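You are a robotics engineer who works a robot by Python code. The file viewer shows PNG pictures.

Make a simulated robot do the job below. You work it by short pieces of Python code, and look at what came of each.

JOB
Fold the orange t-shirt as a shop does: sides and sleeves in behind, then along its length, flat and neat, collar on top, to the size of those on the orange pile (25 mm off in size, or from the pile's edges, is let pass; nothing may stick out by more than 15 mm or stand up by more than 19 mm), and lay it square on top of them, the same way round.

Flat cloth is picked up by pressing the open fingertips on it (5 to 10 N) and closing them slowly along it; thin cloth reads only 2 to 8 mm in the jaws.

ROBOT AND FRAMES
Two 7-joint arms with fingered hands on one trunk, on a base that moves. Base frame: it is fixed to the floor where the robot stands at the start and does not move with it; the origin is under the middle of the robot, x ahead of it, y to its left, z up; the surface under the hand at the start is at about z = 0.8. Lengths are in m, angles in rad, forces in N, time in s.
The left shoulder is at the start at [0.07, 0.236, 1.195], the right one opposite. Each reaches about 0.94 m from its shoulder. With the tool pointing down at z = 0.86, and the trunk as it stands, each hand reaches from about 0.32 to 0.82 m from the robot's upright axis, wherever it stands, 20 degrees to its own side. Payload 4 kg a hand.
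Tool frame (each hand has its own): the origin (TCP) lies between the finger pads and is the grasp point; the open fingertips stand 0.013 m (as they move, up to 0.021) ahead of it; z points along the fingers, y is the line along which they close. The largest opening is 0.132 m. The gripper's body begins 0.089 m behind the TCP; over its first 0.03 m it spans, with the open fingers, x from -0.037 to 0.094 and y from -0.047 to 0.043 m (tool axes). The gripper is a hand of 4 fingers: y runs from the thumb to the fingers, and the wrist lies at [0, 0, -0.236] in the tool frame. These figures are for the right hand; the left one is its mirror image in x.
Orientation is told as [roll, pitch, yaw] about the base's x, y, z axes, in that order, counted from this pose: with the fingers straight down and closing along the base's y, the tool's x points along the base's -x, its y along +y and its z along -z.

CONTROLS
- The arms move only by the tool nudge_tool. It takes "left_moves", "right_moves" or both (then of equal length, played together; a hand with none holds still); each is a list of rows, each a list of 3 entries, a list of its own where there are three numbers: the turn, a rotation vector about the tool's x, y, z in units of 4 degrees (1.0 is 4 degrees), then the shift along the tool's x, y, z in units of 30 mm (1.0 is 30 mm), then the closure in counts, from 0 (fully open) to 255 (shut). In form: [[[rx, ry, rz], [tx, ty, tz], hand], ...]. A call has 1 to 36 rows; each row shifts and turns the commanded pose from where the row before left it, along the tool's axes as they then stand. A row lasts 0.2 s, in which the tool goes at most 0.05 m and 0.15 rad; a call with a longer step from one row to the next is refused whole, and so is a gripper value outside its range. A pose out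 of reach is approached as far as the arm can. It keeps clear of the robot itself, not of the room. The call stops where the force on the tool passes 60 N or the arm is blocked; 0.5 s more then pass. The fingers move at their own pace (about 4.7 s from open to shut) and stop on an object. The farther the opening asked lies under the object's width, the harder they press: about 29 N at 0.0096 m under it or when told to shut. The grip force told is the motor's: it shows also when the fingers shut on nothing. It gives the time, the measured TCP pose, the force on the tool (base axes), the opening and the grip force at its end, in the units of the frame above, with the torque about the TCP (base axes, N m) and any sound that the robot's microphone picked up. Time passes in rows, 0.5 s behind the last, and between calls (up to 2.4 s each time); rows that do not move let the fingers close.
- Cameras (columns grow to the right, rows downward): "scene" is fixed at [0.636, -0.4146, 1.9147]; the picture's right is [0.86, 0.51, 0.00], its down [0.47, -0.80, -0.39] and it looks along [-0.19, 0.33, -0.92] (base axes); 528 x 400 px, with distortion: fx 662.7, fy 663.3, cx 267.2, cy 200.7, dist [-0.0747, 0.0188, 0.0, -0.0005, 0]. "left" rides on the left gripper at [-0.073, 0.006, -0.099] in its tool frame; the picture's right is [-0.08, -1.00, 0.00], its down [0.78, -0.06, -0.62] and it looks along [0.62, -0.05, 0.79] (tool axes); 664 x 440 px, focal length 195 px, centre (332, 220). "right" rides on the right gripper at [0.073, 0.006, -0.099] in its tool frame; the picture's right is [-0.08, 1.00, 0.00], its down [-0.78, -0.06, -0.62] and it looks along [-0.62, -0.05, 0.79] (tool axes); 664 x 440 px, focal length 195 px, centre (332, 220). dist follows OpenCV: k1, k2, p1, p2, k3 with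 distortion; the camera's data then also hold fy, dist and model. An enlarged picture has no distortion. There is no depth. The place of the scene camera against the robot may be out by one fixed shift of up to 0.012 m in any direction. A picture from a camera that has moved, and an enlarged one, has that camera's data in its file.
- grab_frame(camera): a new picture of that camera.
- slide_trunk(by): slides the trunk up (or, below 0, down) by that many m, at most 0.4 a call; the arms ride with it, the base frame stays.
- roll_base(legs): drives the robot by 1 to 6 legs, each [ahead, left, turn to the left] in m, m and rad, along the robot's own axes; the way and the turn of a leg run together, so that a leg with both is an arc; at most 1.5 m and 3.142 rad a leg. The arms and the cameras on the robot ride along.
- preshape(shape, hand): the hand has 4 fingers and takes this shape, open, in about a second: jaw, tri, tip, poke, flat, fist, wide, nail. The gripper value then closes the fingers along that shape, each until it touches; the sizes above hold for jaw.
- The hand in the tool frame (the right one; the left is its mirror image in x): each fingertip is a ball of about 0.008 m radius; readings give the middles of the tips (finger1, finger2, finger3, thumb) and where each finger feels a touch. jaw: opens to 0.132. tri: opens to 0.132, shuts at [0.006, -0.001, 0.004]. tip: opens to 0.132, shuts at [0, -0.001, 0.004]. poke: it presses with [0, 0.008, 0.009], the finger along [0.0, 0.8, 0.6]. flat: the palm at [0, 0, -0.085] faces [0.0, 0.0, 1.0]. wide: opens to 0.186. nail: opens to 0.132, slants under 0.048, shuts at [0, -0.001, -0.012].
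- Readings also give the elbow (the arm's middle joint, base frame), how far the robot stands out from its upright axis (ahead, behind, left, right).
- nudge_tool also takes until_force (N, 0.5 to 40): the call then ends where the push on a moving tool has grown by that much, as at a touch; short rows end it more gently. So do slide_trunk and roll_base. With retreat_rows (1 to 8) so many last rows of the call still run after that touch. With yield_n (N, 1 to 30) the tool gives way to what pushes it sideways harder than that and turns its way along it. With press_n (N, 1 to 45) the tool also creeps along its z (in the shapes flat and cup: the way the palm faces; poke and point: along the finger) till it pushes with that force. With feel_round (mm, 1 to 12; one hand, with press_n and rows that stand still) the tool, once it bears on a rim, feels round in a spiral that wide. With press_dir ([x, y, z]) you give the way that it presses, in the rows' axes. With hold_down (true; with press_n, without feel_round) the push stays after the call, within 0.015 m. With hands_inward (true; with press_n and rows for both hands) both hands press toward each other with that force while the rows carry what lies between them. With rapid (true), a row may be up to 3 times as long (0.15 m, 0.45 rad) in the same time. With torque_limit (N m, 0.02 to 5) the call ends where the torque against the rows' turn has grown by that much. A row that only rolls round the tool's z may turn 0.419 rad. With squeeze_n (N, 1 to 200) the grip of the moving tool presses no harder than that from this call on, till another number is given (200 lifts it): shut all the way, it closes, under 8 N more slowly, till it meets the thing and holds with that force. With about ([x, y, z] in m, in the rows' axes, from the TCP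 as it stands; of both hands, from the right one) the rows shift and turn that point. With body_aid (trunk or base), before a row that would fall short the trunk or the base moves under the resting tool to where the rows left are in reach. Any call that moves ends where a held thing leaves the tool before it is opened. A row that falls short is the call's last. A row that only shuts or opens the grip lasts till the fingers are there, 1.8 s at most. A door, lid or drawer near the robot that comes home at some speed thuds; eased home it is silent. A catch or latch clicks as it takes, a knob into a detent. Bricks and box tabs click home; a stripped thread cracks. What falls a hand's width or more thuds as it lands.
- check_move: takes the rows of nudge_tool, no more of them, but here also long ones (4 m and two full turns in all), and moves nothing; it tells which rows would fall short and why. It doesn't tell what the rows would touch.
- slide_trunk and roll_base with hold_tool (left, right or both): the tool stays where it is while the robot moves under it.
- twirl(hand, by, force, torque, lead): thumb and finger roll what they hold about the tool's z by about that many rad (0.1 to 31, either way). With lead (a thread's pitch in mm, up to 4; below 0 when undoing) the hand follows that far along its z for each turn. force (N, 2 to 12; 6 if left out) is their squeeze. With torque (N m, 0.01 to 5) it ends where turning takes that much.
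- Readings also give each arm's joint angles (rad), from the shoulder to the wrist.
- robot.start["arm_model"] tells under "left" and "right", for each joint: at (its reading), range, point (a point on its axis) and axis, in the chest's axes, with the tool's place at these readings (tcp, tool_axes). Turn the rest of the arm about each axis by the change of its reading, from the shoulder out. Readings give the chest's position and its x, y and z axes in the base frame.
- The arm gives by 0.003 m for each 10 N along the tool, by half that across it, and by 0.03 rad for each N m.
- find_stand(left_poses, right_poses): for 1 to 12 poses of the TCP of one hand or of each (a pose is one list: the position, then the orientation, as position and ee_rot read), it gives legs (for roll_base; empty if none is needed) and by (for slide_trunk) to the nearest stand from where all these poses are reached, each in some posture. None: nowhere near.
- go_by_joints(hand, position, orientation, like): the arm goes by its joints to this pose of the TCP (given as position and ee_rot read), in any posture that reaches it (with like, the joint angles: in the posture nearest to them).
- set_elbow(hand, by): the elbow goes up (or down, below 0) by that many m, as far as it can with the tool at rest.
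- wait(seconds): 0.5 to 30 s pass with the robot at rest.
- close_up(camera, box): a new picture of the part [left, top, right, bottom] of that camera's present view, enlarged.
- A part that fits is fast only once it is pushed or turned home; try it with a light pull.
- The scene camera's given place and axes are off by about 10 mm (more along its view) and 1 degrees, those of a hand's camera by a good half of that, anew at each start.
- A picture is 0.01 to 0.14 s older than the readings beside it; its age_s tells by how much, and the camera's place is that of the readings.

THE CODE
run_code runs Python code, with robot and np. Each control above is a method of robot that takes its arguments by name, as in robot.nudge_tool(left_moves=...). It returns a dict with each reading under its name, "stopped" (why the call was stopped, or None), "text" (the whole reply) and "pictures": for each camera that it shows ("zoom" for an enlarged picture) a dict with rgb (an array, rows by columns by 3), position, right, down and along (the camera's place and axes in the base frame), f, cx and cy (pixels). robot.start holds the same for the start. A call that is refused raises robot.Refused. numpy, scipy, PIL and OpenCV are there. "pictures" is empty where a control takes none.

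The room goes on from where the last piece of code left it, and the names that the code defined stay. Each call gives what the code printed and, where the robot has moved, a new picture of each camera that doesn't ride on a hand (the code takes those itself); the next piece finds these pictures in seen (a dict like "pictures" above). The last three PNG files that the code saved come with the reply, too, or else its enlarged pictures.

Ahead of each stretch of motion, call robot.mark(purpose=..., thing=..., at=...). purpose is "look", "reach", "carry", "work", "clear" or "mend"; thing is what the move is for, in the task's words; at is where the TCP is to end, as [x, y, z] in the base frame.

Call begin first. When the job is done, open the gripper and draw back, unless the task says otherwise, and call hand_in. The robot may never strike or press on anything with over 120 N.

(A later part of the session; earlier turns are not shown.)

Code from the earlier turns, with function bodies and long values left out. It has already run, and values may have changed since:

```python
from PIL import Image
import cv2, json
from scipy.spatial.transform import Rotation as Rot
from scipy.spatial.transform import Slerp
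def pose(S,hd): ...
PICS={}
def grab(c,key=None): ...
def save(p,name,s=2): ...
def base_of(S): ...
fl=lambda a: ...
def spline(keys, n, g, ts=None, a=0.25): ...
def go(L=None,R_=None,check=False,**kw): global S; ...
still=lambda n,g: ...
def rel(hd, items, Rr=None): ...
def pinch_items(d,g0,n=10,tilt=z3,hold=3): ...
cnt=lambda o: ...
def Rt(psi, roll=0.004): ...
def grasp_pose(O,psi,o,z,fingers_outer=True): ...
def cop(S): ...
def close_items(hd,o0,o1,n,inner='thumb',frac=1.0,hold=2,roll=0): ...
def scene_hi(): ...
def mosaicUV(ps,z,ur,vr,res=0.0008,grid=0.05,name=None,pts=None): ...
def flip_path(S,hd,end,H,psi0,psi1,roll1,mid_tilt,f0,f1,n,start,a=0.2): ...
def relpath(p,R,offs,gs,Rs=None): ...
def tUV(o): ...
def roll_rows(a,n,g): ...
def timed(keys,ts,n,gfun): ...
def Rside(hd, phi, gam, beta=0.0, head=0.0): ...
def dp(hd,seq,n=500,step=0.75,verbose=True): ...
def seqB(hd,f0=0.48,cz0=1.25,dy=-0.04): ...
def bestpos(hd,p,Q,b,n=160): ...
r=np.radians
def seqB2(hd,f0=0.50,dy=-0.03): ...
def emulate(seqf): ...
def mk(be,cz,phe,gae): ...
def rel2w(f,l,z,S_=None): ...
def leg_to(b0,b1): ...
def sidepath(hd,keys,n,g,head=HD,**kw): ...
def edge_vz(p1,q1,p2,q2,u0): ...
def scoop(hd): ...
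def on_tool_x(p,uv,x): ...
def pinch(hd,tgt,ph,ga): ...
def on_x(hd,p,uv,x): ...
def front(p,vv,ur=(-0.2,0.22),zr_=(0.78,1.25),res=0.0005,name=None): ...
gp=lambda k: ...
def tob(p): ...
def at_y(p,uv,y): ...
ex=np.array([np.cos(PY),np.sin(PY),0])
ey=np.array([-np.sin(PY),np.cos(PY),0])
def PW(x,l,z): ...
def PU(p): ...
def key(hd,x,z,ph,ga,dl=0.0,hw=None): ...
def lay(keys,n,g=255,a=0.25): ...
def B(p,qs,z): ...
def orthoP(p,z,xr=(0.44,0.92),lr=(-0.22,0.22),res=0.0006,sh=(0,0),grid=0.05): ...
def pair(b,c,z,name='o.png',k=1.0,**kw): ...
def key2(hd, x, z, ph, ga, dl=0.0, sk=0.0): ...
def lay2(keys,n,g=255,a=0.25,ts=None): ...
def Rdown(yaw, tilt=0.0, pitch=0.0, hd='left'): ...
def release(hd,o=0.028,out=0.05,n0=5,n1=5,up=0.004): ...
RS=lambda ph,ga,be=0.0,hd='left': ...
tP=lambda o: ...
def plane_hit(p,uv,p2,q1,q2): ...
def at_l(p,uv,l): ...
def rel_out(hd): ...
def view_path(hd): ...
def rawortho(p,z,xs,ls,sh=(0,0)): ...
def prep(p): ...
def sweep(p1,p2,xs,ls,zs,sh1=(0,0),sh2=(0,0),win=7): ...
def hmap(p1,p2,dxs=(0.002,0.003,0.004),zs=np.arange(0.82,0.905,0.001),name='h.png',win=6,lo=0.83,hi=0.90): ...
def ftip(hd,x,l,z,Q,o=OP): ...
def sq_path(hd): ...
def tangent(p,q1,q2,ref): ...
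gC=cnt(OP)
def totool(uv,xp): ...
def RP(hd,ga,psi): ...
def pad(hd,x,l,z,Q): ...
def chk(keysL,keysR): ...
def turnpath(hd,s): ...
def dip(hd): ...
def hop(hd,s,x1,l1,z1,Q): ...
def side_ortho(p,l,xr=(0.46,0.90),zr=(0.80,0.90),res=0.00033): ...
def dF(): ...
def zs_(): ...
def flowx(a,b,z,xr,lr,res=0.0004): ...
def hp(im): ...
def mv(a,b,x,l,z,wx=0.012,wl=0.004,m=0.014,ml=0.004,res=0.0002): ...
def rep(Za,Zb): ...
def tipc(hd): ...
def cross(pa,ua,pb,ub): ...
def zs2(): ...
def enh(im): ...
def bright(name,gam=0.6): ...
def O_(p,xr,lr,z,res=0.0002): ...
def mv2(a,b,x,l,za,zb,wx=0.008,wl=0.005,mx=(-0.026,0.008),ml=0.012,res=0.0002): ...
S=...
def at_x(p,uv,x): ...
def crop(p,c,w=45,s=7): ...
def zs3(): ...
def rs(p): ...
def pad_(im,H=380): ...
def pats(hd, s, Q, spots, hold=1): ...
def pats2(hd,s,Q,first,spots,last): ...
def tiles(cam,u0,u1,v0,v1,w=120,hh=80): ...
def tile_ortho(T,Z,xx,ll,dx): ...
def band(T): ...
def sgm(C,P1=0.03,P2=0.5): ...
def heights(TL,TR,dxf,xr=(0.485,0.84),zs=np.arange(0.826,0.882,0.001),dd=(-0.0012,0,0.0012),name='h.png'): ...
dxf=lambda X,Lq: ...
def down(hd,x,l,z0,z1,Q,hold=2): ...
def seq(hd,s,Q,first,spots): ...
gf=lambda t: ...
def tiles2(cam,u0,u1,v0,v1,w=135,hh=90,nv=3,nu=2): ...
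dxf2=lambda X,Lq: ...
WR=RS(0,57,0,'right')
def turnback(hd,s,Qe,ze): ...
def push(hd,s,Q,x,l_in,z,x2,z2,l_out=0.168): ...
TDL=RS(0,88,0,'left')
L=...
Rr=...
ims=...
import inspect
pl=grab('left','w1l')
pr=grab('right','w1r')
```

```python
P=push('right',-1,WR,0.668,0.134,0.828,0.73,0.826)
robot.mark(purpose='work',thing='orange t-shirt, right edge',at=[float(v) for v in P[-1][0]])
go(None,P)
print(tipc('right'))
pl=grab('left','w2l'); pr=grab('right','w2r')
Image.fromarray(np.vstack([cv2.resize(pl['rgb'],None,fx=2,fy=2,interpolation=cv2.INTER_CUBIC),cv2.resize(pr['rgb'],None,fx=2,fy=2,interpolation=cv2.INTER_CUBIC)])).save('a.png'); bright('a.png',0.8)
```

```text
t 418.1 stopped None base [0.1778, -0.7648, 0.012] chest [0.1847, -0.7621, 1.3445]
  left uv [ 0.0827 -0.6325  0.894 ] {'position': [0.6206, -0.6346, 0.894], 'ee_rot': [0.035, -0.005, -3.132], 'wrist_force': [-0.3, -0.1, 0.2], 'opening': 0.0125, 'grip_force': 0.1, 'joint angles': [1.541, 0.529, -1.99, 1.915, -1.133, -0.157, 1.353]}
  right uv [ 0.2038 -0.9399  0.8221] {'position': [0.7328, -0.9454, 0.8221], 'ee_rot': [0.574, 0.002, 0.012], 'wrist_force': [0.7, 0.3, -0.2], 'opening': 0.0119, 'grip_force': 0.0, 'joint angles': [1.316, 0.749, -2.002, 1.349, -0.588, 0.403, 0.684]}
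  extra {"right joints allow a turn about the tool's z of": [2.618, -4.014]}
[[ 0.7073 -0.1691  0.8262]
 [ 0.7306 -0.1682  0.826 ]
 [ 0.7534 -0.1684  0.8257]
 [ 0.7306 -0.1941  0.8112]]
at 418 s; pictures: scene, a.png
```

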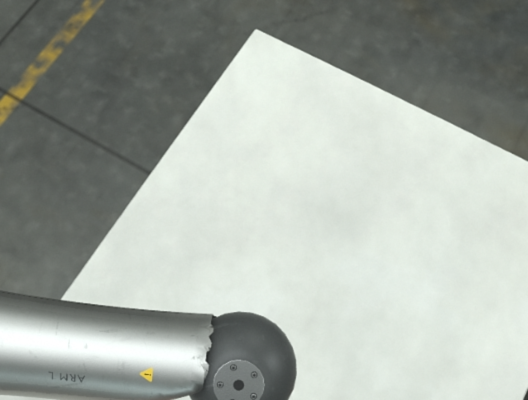

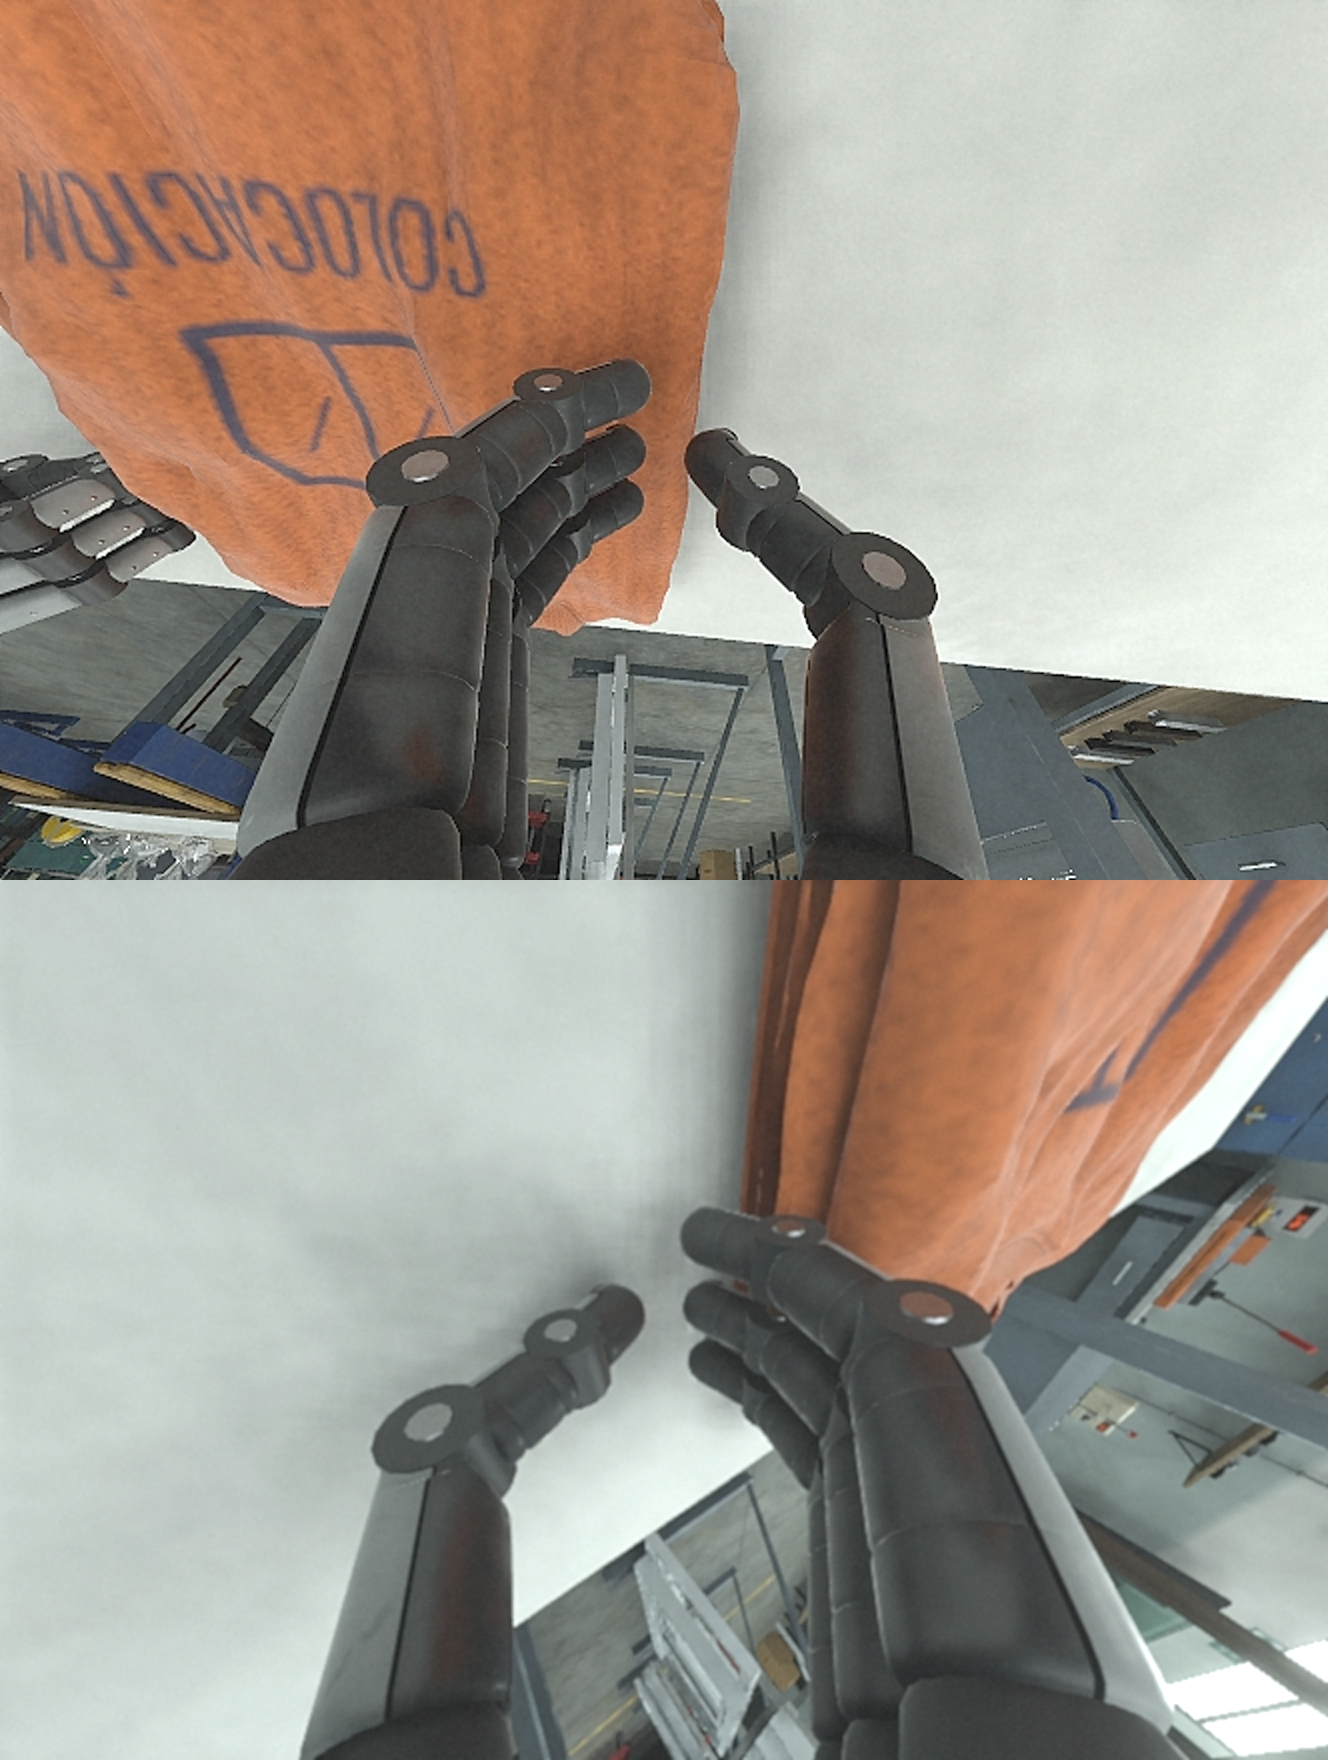

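```python
ims=[orthoP(gp(k),0.83,xr=(0.50,0.86),lr=(-0.19,-0.09),res=0.0003,grid=0.01) for k in ('w1r','w2r')]
Image.fromarray(np.hstack(ims)).save('b.png'); bright('b.png',0.7)
print(PU(gp('w1r')['position']),PU(gp('w2r')['position']))
```

```text
[ 0.5955 -0.2278  0.9044] [ 0.6577 -0.228   0.9014]
at 418 s; pictures: b.png
```

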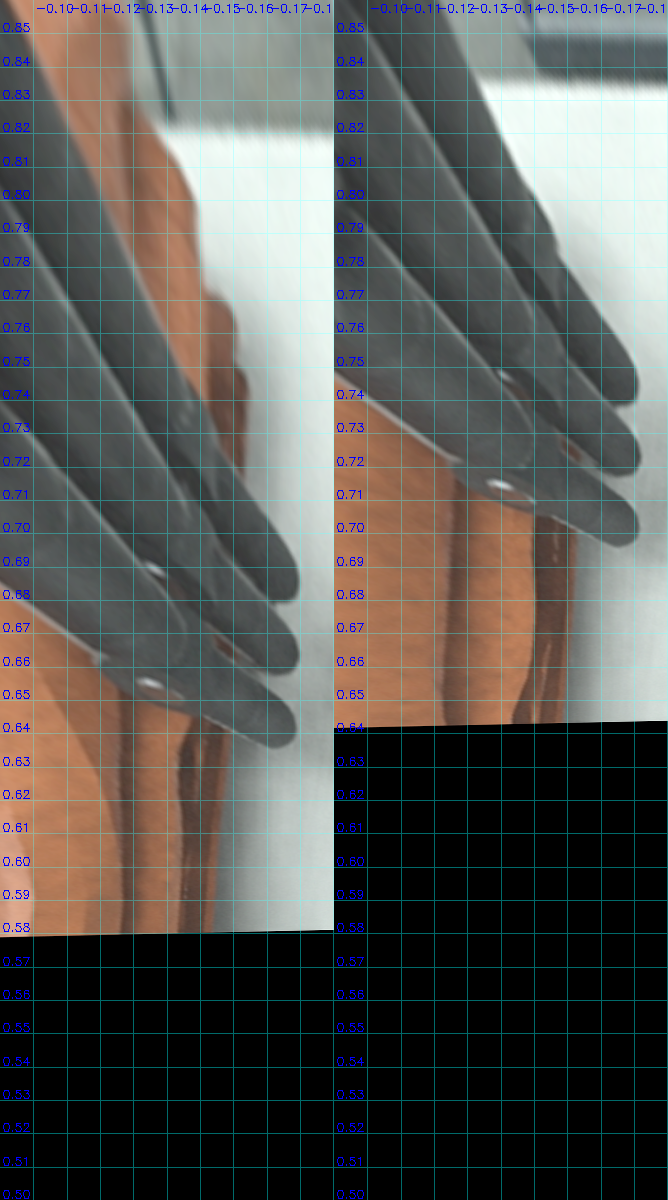

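```python
def push2(hd,s,Qa,Qb,l0,x,l_in,z,x2,z2,l_out=0.168):
    pts=[(x,l0+f*(l_in-l0),z,0) for f in(0.2,0.5,0.8,1,1)]+[(x,l_in+0.3*(l_out-l_in),z,0),(x+0.05*(x2-x),l_in+0.75*(l_out-l_in),z,0.05),(x+0.35*(x2-x),l_out,z+0.35*(z2-z),0.35),(x+0.78*(x2-x),l_out,z2,0.78),(x2,l_out,z2,1)]
    sl=Slerp([0,1],Rot.from_matrix([Qa,Qb]))
    return [(*ftip(hd,X,s*Lq,Z,sl(f).as_matrix()),gC) for X,Lq,Z,f in pts]
WR2=RS(0,61,0,'right')
P=push2('right',-1,WR,WR2,0.168,0.73,0.133,0.826,0.788,0.824)
robot.mark(purpose='work',thing='orange t-shirt, right edge',at=[float(v) for v in P[-1][0]])
go(None,P)
print(tipc('right'))
pl=grab('left','w3l'); pr=grab('right','w3r')
Image.fromarray(np.vstack([cv2.resize(pl['rgb'],None,fx=2,fy=2,interpolation=cv2.INTER_CUBIC),cv2.resize(pr['rgb'],None,fx=2,fy=2,interpolation=cv2.INTER_CUBIC)])).save('a.png'); bright('a.png',0.8)
```

```text
t 420.6 stopped None base [0.1778, -0.7648, 0.012] chest [0.1851, -0.7619, 1.3445]
  left uv [ 0.0828 -0.6324  0.8939] {'position': [0.6207, -0.6345, 0.8939], 'ee_rot': [0.037, -0.005, -3.131], 'wrist_force': [0.0, 0.0, 0.0], 'opening': 0.0125, 'grip_force': 0.2, 'joint angles': [1.541, 0.529, -1.99, 1.916, -1.133, -0.157, 1.353]}
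  right uv [ 0.261  -0.9359  0.8217] {'position': [0.7901, -0.943, 0.8217], 'ee_rot': [0.513, 0.0, 0.014], 'wrist_force': [0.1, 0.5, -0.2], 'opening': 0.0119, 'grip_force': 0.0, 'joint angles': [1.33, 0.581, -2.002, 1.087, -0.672, 0.489, 0.653]}
  extra {"right joints allow a turn about the tool's z of": [2.967, -4.014]}
[[ 0.7646 -0.1673  0.8249]
 [ 0.7879 -0.1663  0.8247]
 [ 0.8107 -0.1665  0.8244]
 [ 0.788  -0.1931  0.8115]]
at 421 s; pictures: scene, a.png
```

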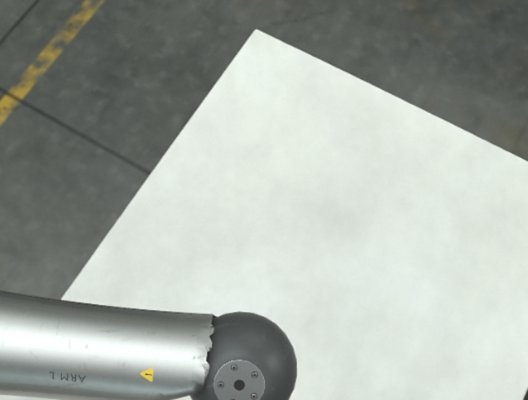

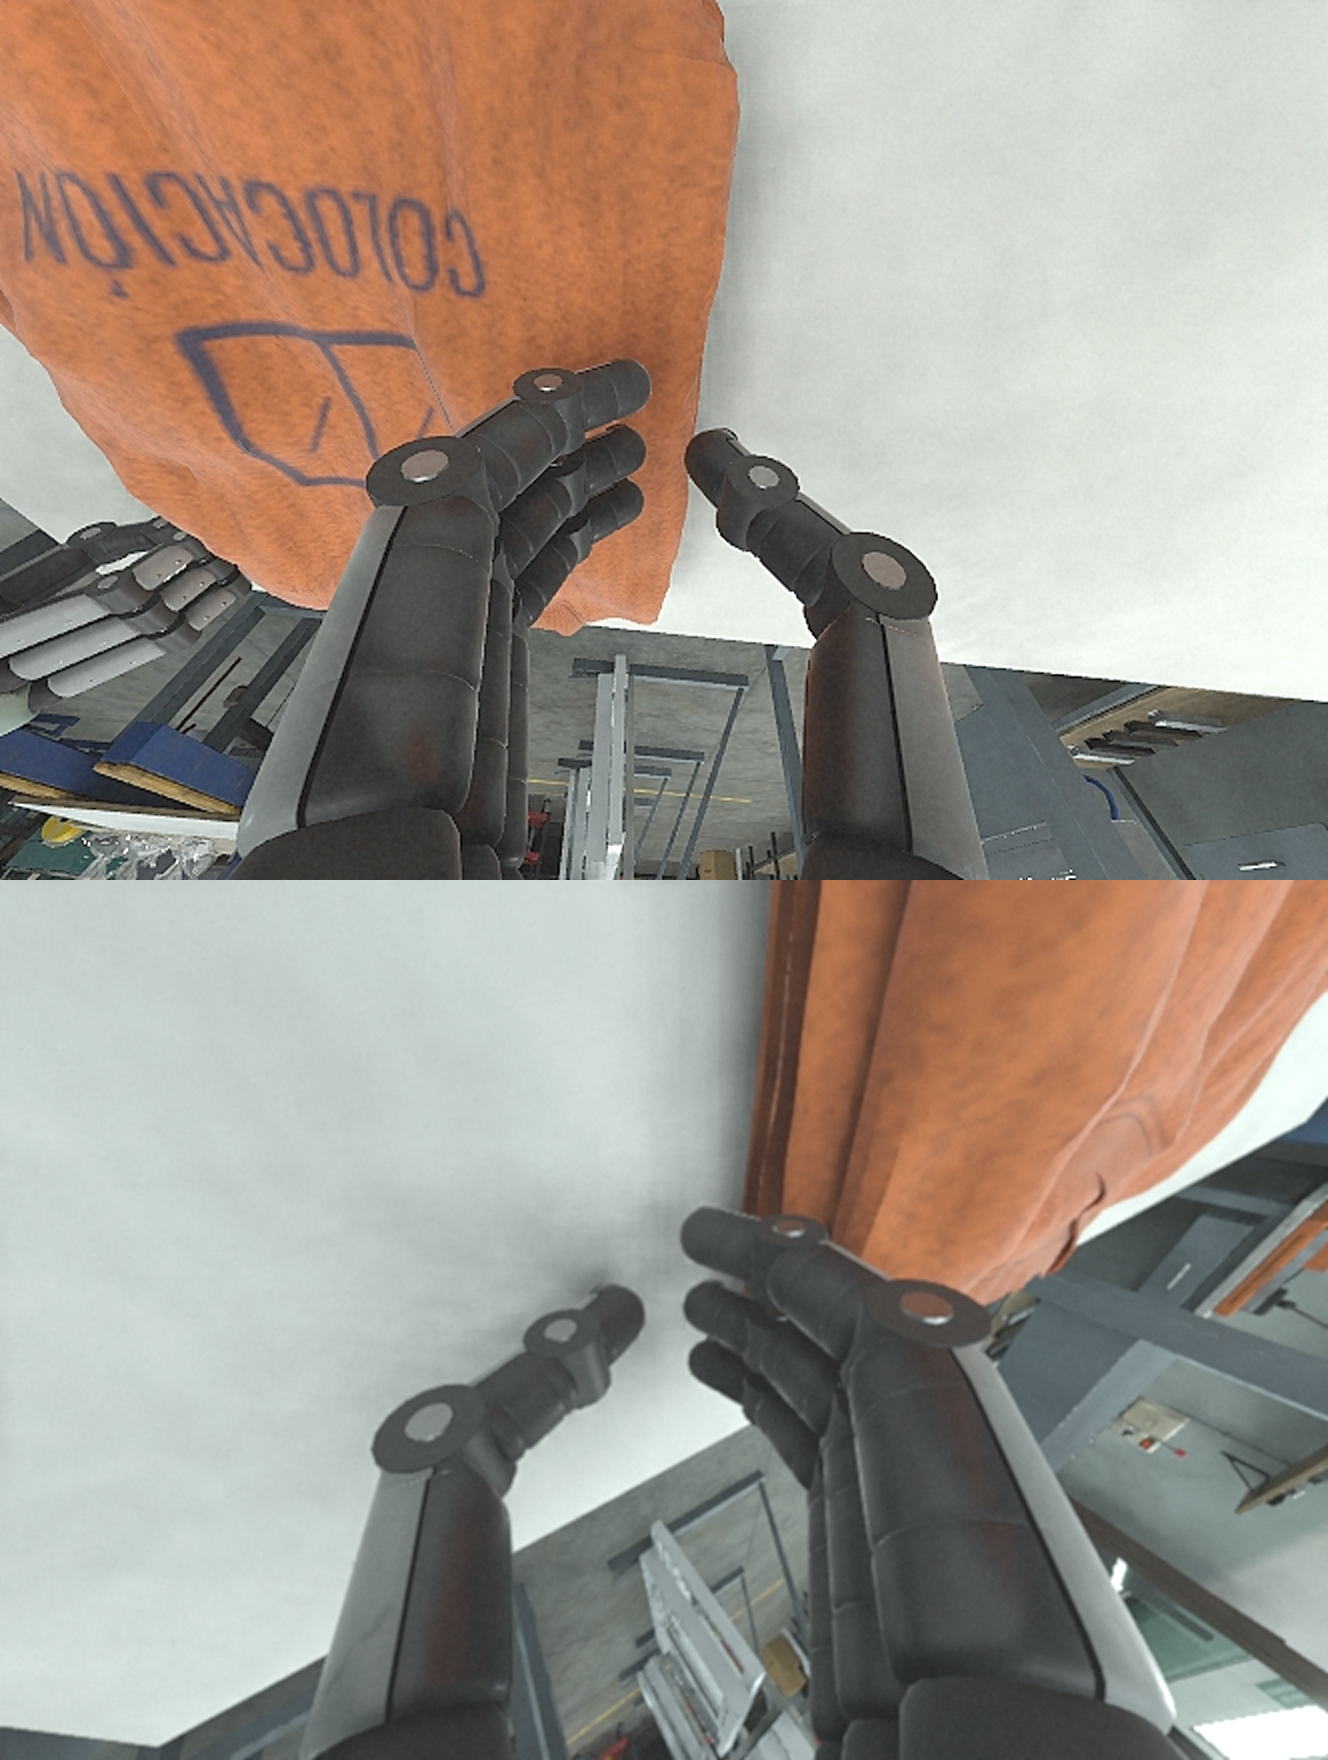

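```python
x=0.788; z=0.8235
pts=[(x,0.167+f*(0.135-0.167),z) for f in(0.2,0.5,0.8,1,1)]+[(x,0.145,z),(x-0.003,0.160,z+0.001)]
P=[(*ftip('right',X,-Lq,Z,WR2),gC) for X,Lq,Z in pts]
keys=[P[-1][:2],ftip('right',0.75,-0.174,0.829,WR2),ftip('right',0.62,-0.176,0.831,WR),ftip('right',0.545,-0.170,0.828,WR)]
P+=spline(keys,9,gC)
robot.mark(purpose='work',thing='orange t-shirt, right edge',at=[float(v) for v in P[-1][0]])
go(None,P)
print(tipc('right'))
pl=grab('left','w4l'); pr=grab('right','w4r')
Image.fromarray(np.vstack([cv2.resize(pl['rgb'],None,fx=2,fy=2,interpolation=cv2.INTER_CUBIC),cv2.resize(pr['rgb'],None,fx=2,fy=2,interpolation=cv2.INTER_CUBIC)])).save('a.png'); bright('a.png',0.8)
```

```text
t 424.1 stopped None base [0.1778, -0.7648, 0.012] chest [0.1841, -0.7626, 1.345]
  left uv [ 0.0827 -0.6327  0.8939] {'position': [0.6206, -0.6348, 0.8939], 'ee_rot': [0.035, -0.005, -3.131], 'wrist_force': [0.1, 0.1, 0.0], 'opening': 0.0125, 'grip_force': 0.2, 'joint angles': [1.541, 0.527, -1.99, 1.909, -1.131, -0.155, 1.347]}
  right uv [ 0.0188 -0.9497  0.8239] {'position': [0.5476, -0.9498, 0.8239], 'ee_rot': [0.571, 0.0, 0.016], 'wrist_force': [0.6, 0.2, -0.1], 'opening': 0.0119, 'grip_force': 0.1, 'joint angles': [1.241, 1.11, -2.075, 1.958, -0.482, 0.031, 0.651]}
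  extra {"right joints allow a turn about the tool's z of": [2.443, -3.665]}
[[ 0.522  -0.1712  0.8279]
 [ 0.5453 -0.1702  0.8278]
 [ 0.5681 -0.1703  0.8275]
 [ 0.5454 -0.1961  0.813 ]]
at 424 s; pictures: scene, a.png
```

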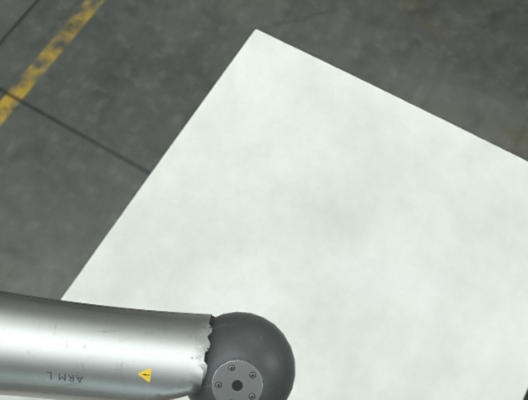

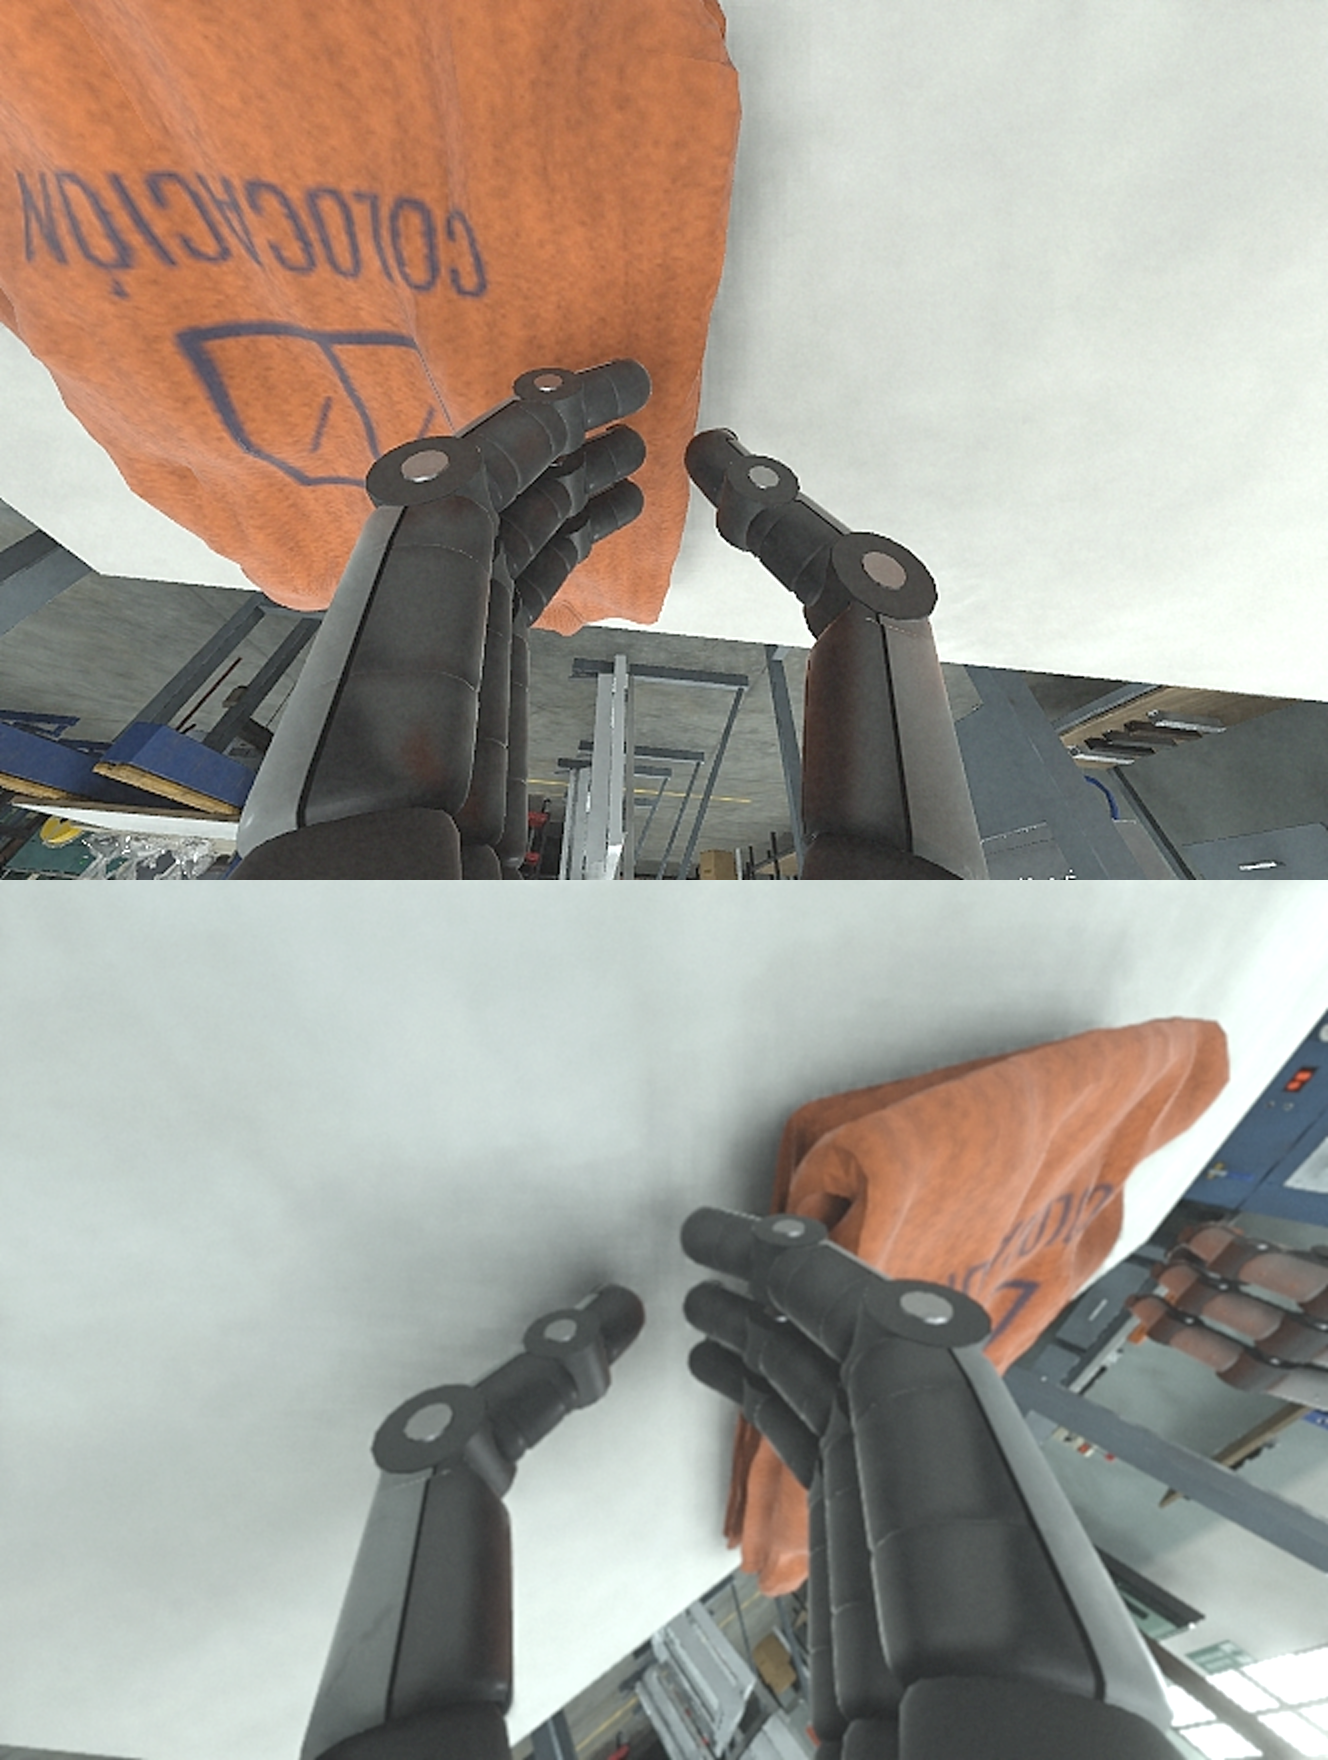

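```python
ks=list(PICS.keys())[-60:]
for k in ks:
    c,p=PICS[k]; q=gp(k)
    print(k,c,np.round(PU(q['position']),3),np.round([q['along']@ex,q['along']@ey,q['along'][2]],2), np.round([q['down']@ex,q['down']@ey,q['down'][2]],2), q['rgb'].shape[:2])
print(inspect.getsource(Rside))
```

```text
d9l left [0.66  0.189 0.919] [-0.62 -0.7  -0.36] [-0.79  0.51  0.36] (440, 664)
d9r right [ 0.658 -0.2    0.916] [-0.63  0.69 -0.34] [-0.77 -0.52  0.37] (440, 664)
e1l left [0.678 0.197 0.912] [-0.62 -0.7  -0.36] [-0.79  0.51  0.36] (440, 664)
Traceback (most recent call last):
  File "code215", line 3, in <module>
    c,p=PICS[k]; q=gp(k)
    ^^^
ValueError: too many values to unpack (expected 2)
at 424 s; pictures: none, as the robot has not moved
```

```python
for k in ks:
    try:
        q=gp(k)
        print(k,PICS[k][0],np.round(PU(q['position']),3),np.round([q['along']@ex,q['along']@ey,q['along'][2]],2), np.round([q['down']@ex,q['down']@ey,q['down'][2]],2), q['rgb'].shape[:2])
    except Exception as e:
        try:
            q=PICS[k][0]; print(k,'tiles',np.round(PU(q['position']),3))
        except Exception as e2: print(k,'?')
```

```text
d9l left [0.66  0.189 0.919] [-0.62 -0.7  -0.36] [-0.79  0.51  0.36] (440, 664)
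d9r right [ 0.658 -0.2    0.916] [-0.63  0.69 -0.34] [-0.77 -0.52  0.37] (440, 664)
e1l left [0.678 0.197 0.912] [-0.62 -0.7  -0.36] [-0.79  0.51  0.36] (440, 664)
z10r ?
e2l left [0.835 0.167 0.97 ] [-0.62 -0.66 -0.41] [-0.78  0.48  0.4 ] (440, 664)
e2r right [ 0.829 -0.169  0.971] [-0.63  0.67 -0.4 ] [-0.77 -0.48  0.41] (440, 664)
e3l left [0.849 0.222 0.913] [-0.62 -0.65 -0.45] [-0.79  0.45  0.42] (440, 664)
e3r right [ 0.847 -0.231  0.907] [-0.63  0.64 -0.43] [-0.77 -0.46  0.44] (440, 664)
e3zl ?
e3zr ?
e4zl ?
e4zr ?
e5zl ?
e5zr ?
e6zl ?
e6zr ?
e6l left [0.85  0.177 0.925] [-0.62 -0.36 -0.7 ] [-0.79  0.21  0.58] (440, 664)
e6r right [ 0.848 -0.21   0.898] [-0.63  0.64 -0.43] [-0.77 -0.46  0.44] (440, 664)
e7l left [0.867 0.181 0.927] [-0.62 -0.36 -0.7 ] [-0.78  0.21  0.58] (440, 664)
e7r right [ 0.86  -0.209  0.899] [-0.63  0.64 -0.43] [-0.77 -0.46  0.44] (440, 664)
e8l left [0.872 0.18  0.927] [-0.62 -0.36 -0.7 ] [-0.78  0.21  0.58] (440, 664)
e8r right [ 0.866 -0.208  0.899] [-0.63  0.64 -0.43] [-0.77 -0.46  0.44] (440, 664)
f1l left [0.87  0.168 0.972] [-0.61 -0.67 -0.42] [-0.79  0.47  0.4 ] (440, 664)
f1r right [ 0.863 -0.172  0.972] [-0.63  0.66 -0.4 ] [-0.77 -0.48  0.42] (440, 664)
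f2l left [0.809 0.167 0.905] [-0.62 -0.66 -0.42] [-0.78  0.48  0.4 ] (440, 664)
f2r right [ 0.803 -0.17   0.907] [-0.63  0.66 -0.4 ] [-0.77 -0.49  0.41] (440, 664)
f3l left [0.634 0.174 0.981] [-0.62 -0.66 -0.42] [-0.78  0.48  0.4 ] (440, 664)
f3r right [ 0.627 -0.174  0.981] [-0.63  0.67 -0.4 ] [-0.77 -0.48  0.42] (440, 664)
f4l left [0.613 0.165 0.902] [-0.61 -0.67 -0.42] [-0.79  0.47  0.4 ] (440, 664)
f4r right [ 0.606 -0.167  0.904] [-0.63  0.66 -0.4 ] [-0.77 -0.49  0.41] (440, 664)
f5l left [0.738 0.108 0.902] [-0.62 -0.66 -0.42] [-0.78  0.48  0.4 ] (440, 664)
f5r right [ 0.732 -0.114  0.905] [-0.63  0.66 -0.41] [-0.77 -0.49  0.41] (440, 664)
g1l left [0.805 0.179 1.122] [-0.62 -0.45 -0.64] [-0.78  0.29  0.56] (440, 664)
g1r right [ 0.797 -0.179  1.122] [-0.63  0.46 -0.63] [-0.77 -0.28  0.57] (440, 664)
g1zl ?
g1zr ?
g2l left [0.682 0.179 1.1  ] [-0.62 -0.46 -0.64] [-0.78  0.28  0.56] (440, 664)
g2r right [ 0.675 -0.18   1.099] [-0.64  0.46 -0.62] [-0.77 -0.29  0.57] (440, 664)
g3l left [0.491 0.238 1.03 ] [-0.63 -0.58 -0.53] [-0.78  0.4   0.48] (440, 664)
g3r right [ 0.484 -0.239  1.03 ] [-0.63  0.58 -0.51] [-0.77 -0.4   0.5 ] (440, 664)
h1l left [0.46  0.228 0.926] [ 0.62 -0.39 -0.68] [0.78 0.39 0.49] (440, 664)
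h1r right [ 0.466 -0.229  0.914] [ 0.63  0.39 -0.67] [ 0.77 -0.4   0.49] (440, 664)
h1zl ?
h1zr ?
h2l left [0.53  0.226 0.928] [ 0.62 -0.39 -0.68] [0.78 0.38 0.49] (440, 664)
h2r right [ 0.532 -0.227  0.916] [ 0.63  0.38 -0.68] [ 0.77 -0.39  0.5 ] (440, 664)
h2zl ?
h2zr ?
h3l left [0.478 0.091 0.939] [ 0.62  0.01 -0.79] [0.78 0.07 0.62] (440, 664)
h3r right [ 0.532 -0.194  0.904] [ 0.63  0.38 -0.68] [ 0.77 -0.4   0.5 ] (440, 664)
h4l left [0.544 0.127 0.985] [ 0.61  0.01 -0.79] [0.79 0.07 0.61] (440, 664)
h4r right [ 0.596 -0.228  0.904] [ 0.63  0.38 -0.68] [ 0.77 -0.4   0.5 ] (440, 664)
w1l left [0.544 0.127 0.985] [ 0.61  0.01 -0.79] [0.79 0.07 0.61] (440, 664)
w1r right [ 0.596 -0.228  0.904] [ 0.63  0.38 -0.68] [ 0.77 -0.4   0.5 ] (440, 664)
w2l left [0.544 0.126 0.986] [ 0.61  0.01 -0.79] [0.79 0.07 0.61] (440, 664)
w2r right [ 0.658 -0.228  0.901] [ 0.63  0.38 -0.68] [ 0.77 -0.4   0.5 ] (440, 664)
w3l left [0.544 0.126 0.985] [ 0.61  0.01 -0.79] [0.79 0.07 0.61] (440, 664)
w3r right [ 0.715 -0.222  0.904] [ 0.63  0.34 -0.7 ] [ 0.77 -0.36  0.52] (440, 664)
w4l left [0.544 0.126 0.986] [ 0.61  0.01 -0.79] [0.79 0.07 0.61] (440, 664)
w4r right [ 0.472 -0.23   0.903] [ 0.63  0.38 -0.68] [ 0.77 -0.39  0.5 ] (440, 664)
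at 424 s; pictures: none, as the robot has not moved
```

```python
def camview(hd,x,l,z,ga,tilt):
    Q=Rot.from_rotvec(-r(tilt)*ey).as_matrix()@RS(0,ga,0,hd)
    off=np.array([-0.073 if hd=='left' else 0.073,0.006,-0.099])
    return (PW(x,l,z)-Q@off,Q)
for zc in (1.19,1.15,1.12):
  for ga in (80,68):
    VL=camview('left',0.475,0.146,zc,ga,7); VR=camview('right',0.475,-0.146,zc,ga,7)
    L=spline([pose(S,'left'),VL],10,0); R_=spline([pose(S,'right'),ftip('right',0.548,-0.18,0.90,WR),VR],10,0)
    print(zc,ga,np.round(PU(VL[0]),3),np.round(VL[1][:,2],2))
    go(L,R_,check=True)
```

```text
1.19 80 [0.559 0.135 1.101] [ 0.12 -0.17 -0.98]
[(np.float64(0.029), np.float64(0.025)), (np.float64(0.039), np.float64(0.075))]
every row is in reach
1.19 68 [0.559 0.114 1.106] [ 0.12 -0.37 -0.92]
[(np.float64(0.03), np.float64(0.049)), (np.float64(0.041), np.float64(0.04))]
every row is in reach
1.15 80 [0.559 0.135 1.061] [ 0.12 -0.17 -0.98]
[(np.float64(0.024), np.float64(0.025)), (np.float64(0.034), np.float64(0.079))]
every row is in reach
1.15 68 [0.559 0.114 1.066] [ 0.12 -0.37 -0.92]
[(np.float64(0.024), np.float64(0.049)), (np.float64(0.036), np.float64(0.042))]
every row is in reach
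1.12 80 [0.559 0.135 1.031] [ 0.12 -0.17 -0.98]
[(np.float64(0.02), np.float64(0.025)), (np.float64(0.03), np.float64(0.084))]
every row is in reach
1.12 68 [0.559 0.114 1.036] [ 0.12 -0.37 -0.92]
[(np.float64(0.021), np.float64(0.049)), (np.float64(0.032), np.float64(0.044))]
every row is in reach
at 424 s; pictures: scene
```

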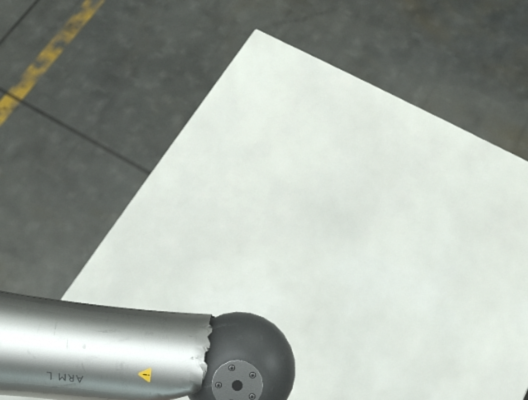

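```python
x=0.545; z=0.828
pts=[(x,0.170+f*(0.135-0.170),z) for f in(0.2,0.5,0.8,1,1)]+[(x,0.146,z),(x,0.162,z+0.002)]
P=[(*ftip('right',X,-Lq,Z,WR),gC) for X,Lq,Z in pts]
robot.mark(purpose='work',thing='orange t-shirt, right edge',at=[float(v) for v in P[-1][0]])
go(None,P)
VL=camview('left',0.475,0.146,1.15,85,7); VR=camview('right',0.475,-0.146,1.15,85,7)
n=19
L=spline([pose(S,'left'),VL],n,0)
R_=spline([pose(S,'right'),ftip('right',0.547,-0.172,0.88,RS(0,62,0,'right')),VR],n,[gC]*3+[0]*(n-3))
robot.mark(purpose='clear',thing='orange t-shirt',at=[float(v) for v in VR[0]])
go(L,R_)
pl=grab('left','x1l'); pr=grab('right','x1r')
Image.fromarray(np.vstack([cv2.resize(pl['rgb'],None,fx=2,fy=2,interpolation=cv2.INTER_CUBIC),cv2.resize(pr['rgb'],None,fx=2,fy=2,interpolation=cv2.INTER_CUBIC)])).save('a.png')
pair(pl,pr,0.84,k=0,name='b.png')
print(PU(pl['position']),PU(pr['position']))
```

```text
t 425.9 stopped None base [0.1778, -0.7648, 0.012] chest [0.1837, -0.763, 1.345]
  left uv [ 0.0823 -0.633   0.8941] {'position': [0.6202, -0.6351, 0.8941], 'ee_rot': [0.035, -0.005, -3.131], 'wrist_force': [-0.1, -0.2, -0.1], 'opening': 0.0125, 'grip_force': 0.0, 'joint angles': [1.541, 0.527, -1.99, 1.911, -1.131, -0.155, 1.349]}
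  right uv [ 0.018  -0.9407  0.8267] {'position': [0.5471, -0.9408, 0.8267], 'ee_rot': [0.578, -0.003, 0.009], 'wrist_force': [0.7, 0.2, -0.1], 'opening': 0.0119, 'grip_force': 0.0, 'joint angles': [1.222, 1.105, -2.047, 1.972, -0.485, 0.012, 0.665]}
  extra {"right joints allow a turn about the tool's z of": [2.443, -3.665]}
t 430.3 stopped None base [0.1778, -0.7648, 0.012] chest [0.1839, -0.7618, 1.3453]
  left uv [ 0.0192 -0.6205  1.0596] {'position': [0.5575, -0.6208, 1.0596], 'ee_rot': [0.089, 0.124, -3.124], 'wrist_force': [0.1, -0.2, -0.1], 'opening': 0.1319, 'grip_force': 0.1, 'joint angles': [1.925, 0.71, -1.866, 2.456, -1.258, -0.016, 1.724]}
  right uv [ 0.0319 -0.9073  1.0606] {'position': [0.5619, -0.9078, 1.0606], 'ee_rot': [0.091, -0.124, 0.016], 'wrist_force': [0.6, -0.1, -0.3], 'opening': 0.1319, 'grip_force': 0.1, 'joint angles': [1.941, 0.763, -1.885, 2.461, -1.253, -0.009, 1.667]}
  extra {"left joints allow a turn about the tool's z of": [4.712, -1.222], "right joints allow a turn about the tool's z of": [1.222, -4.538]}
[0.4697 0.1447 1.1404] [ 0.4765 -0.1465  1.1421]
at 430 s; pictures: scene, a.png, b.png
```

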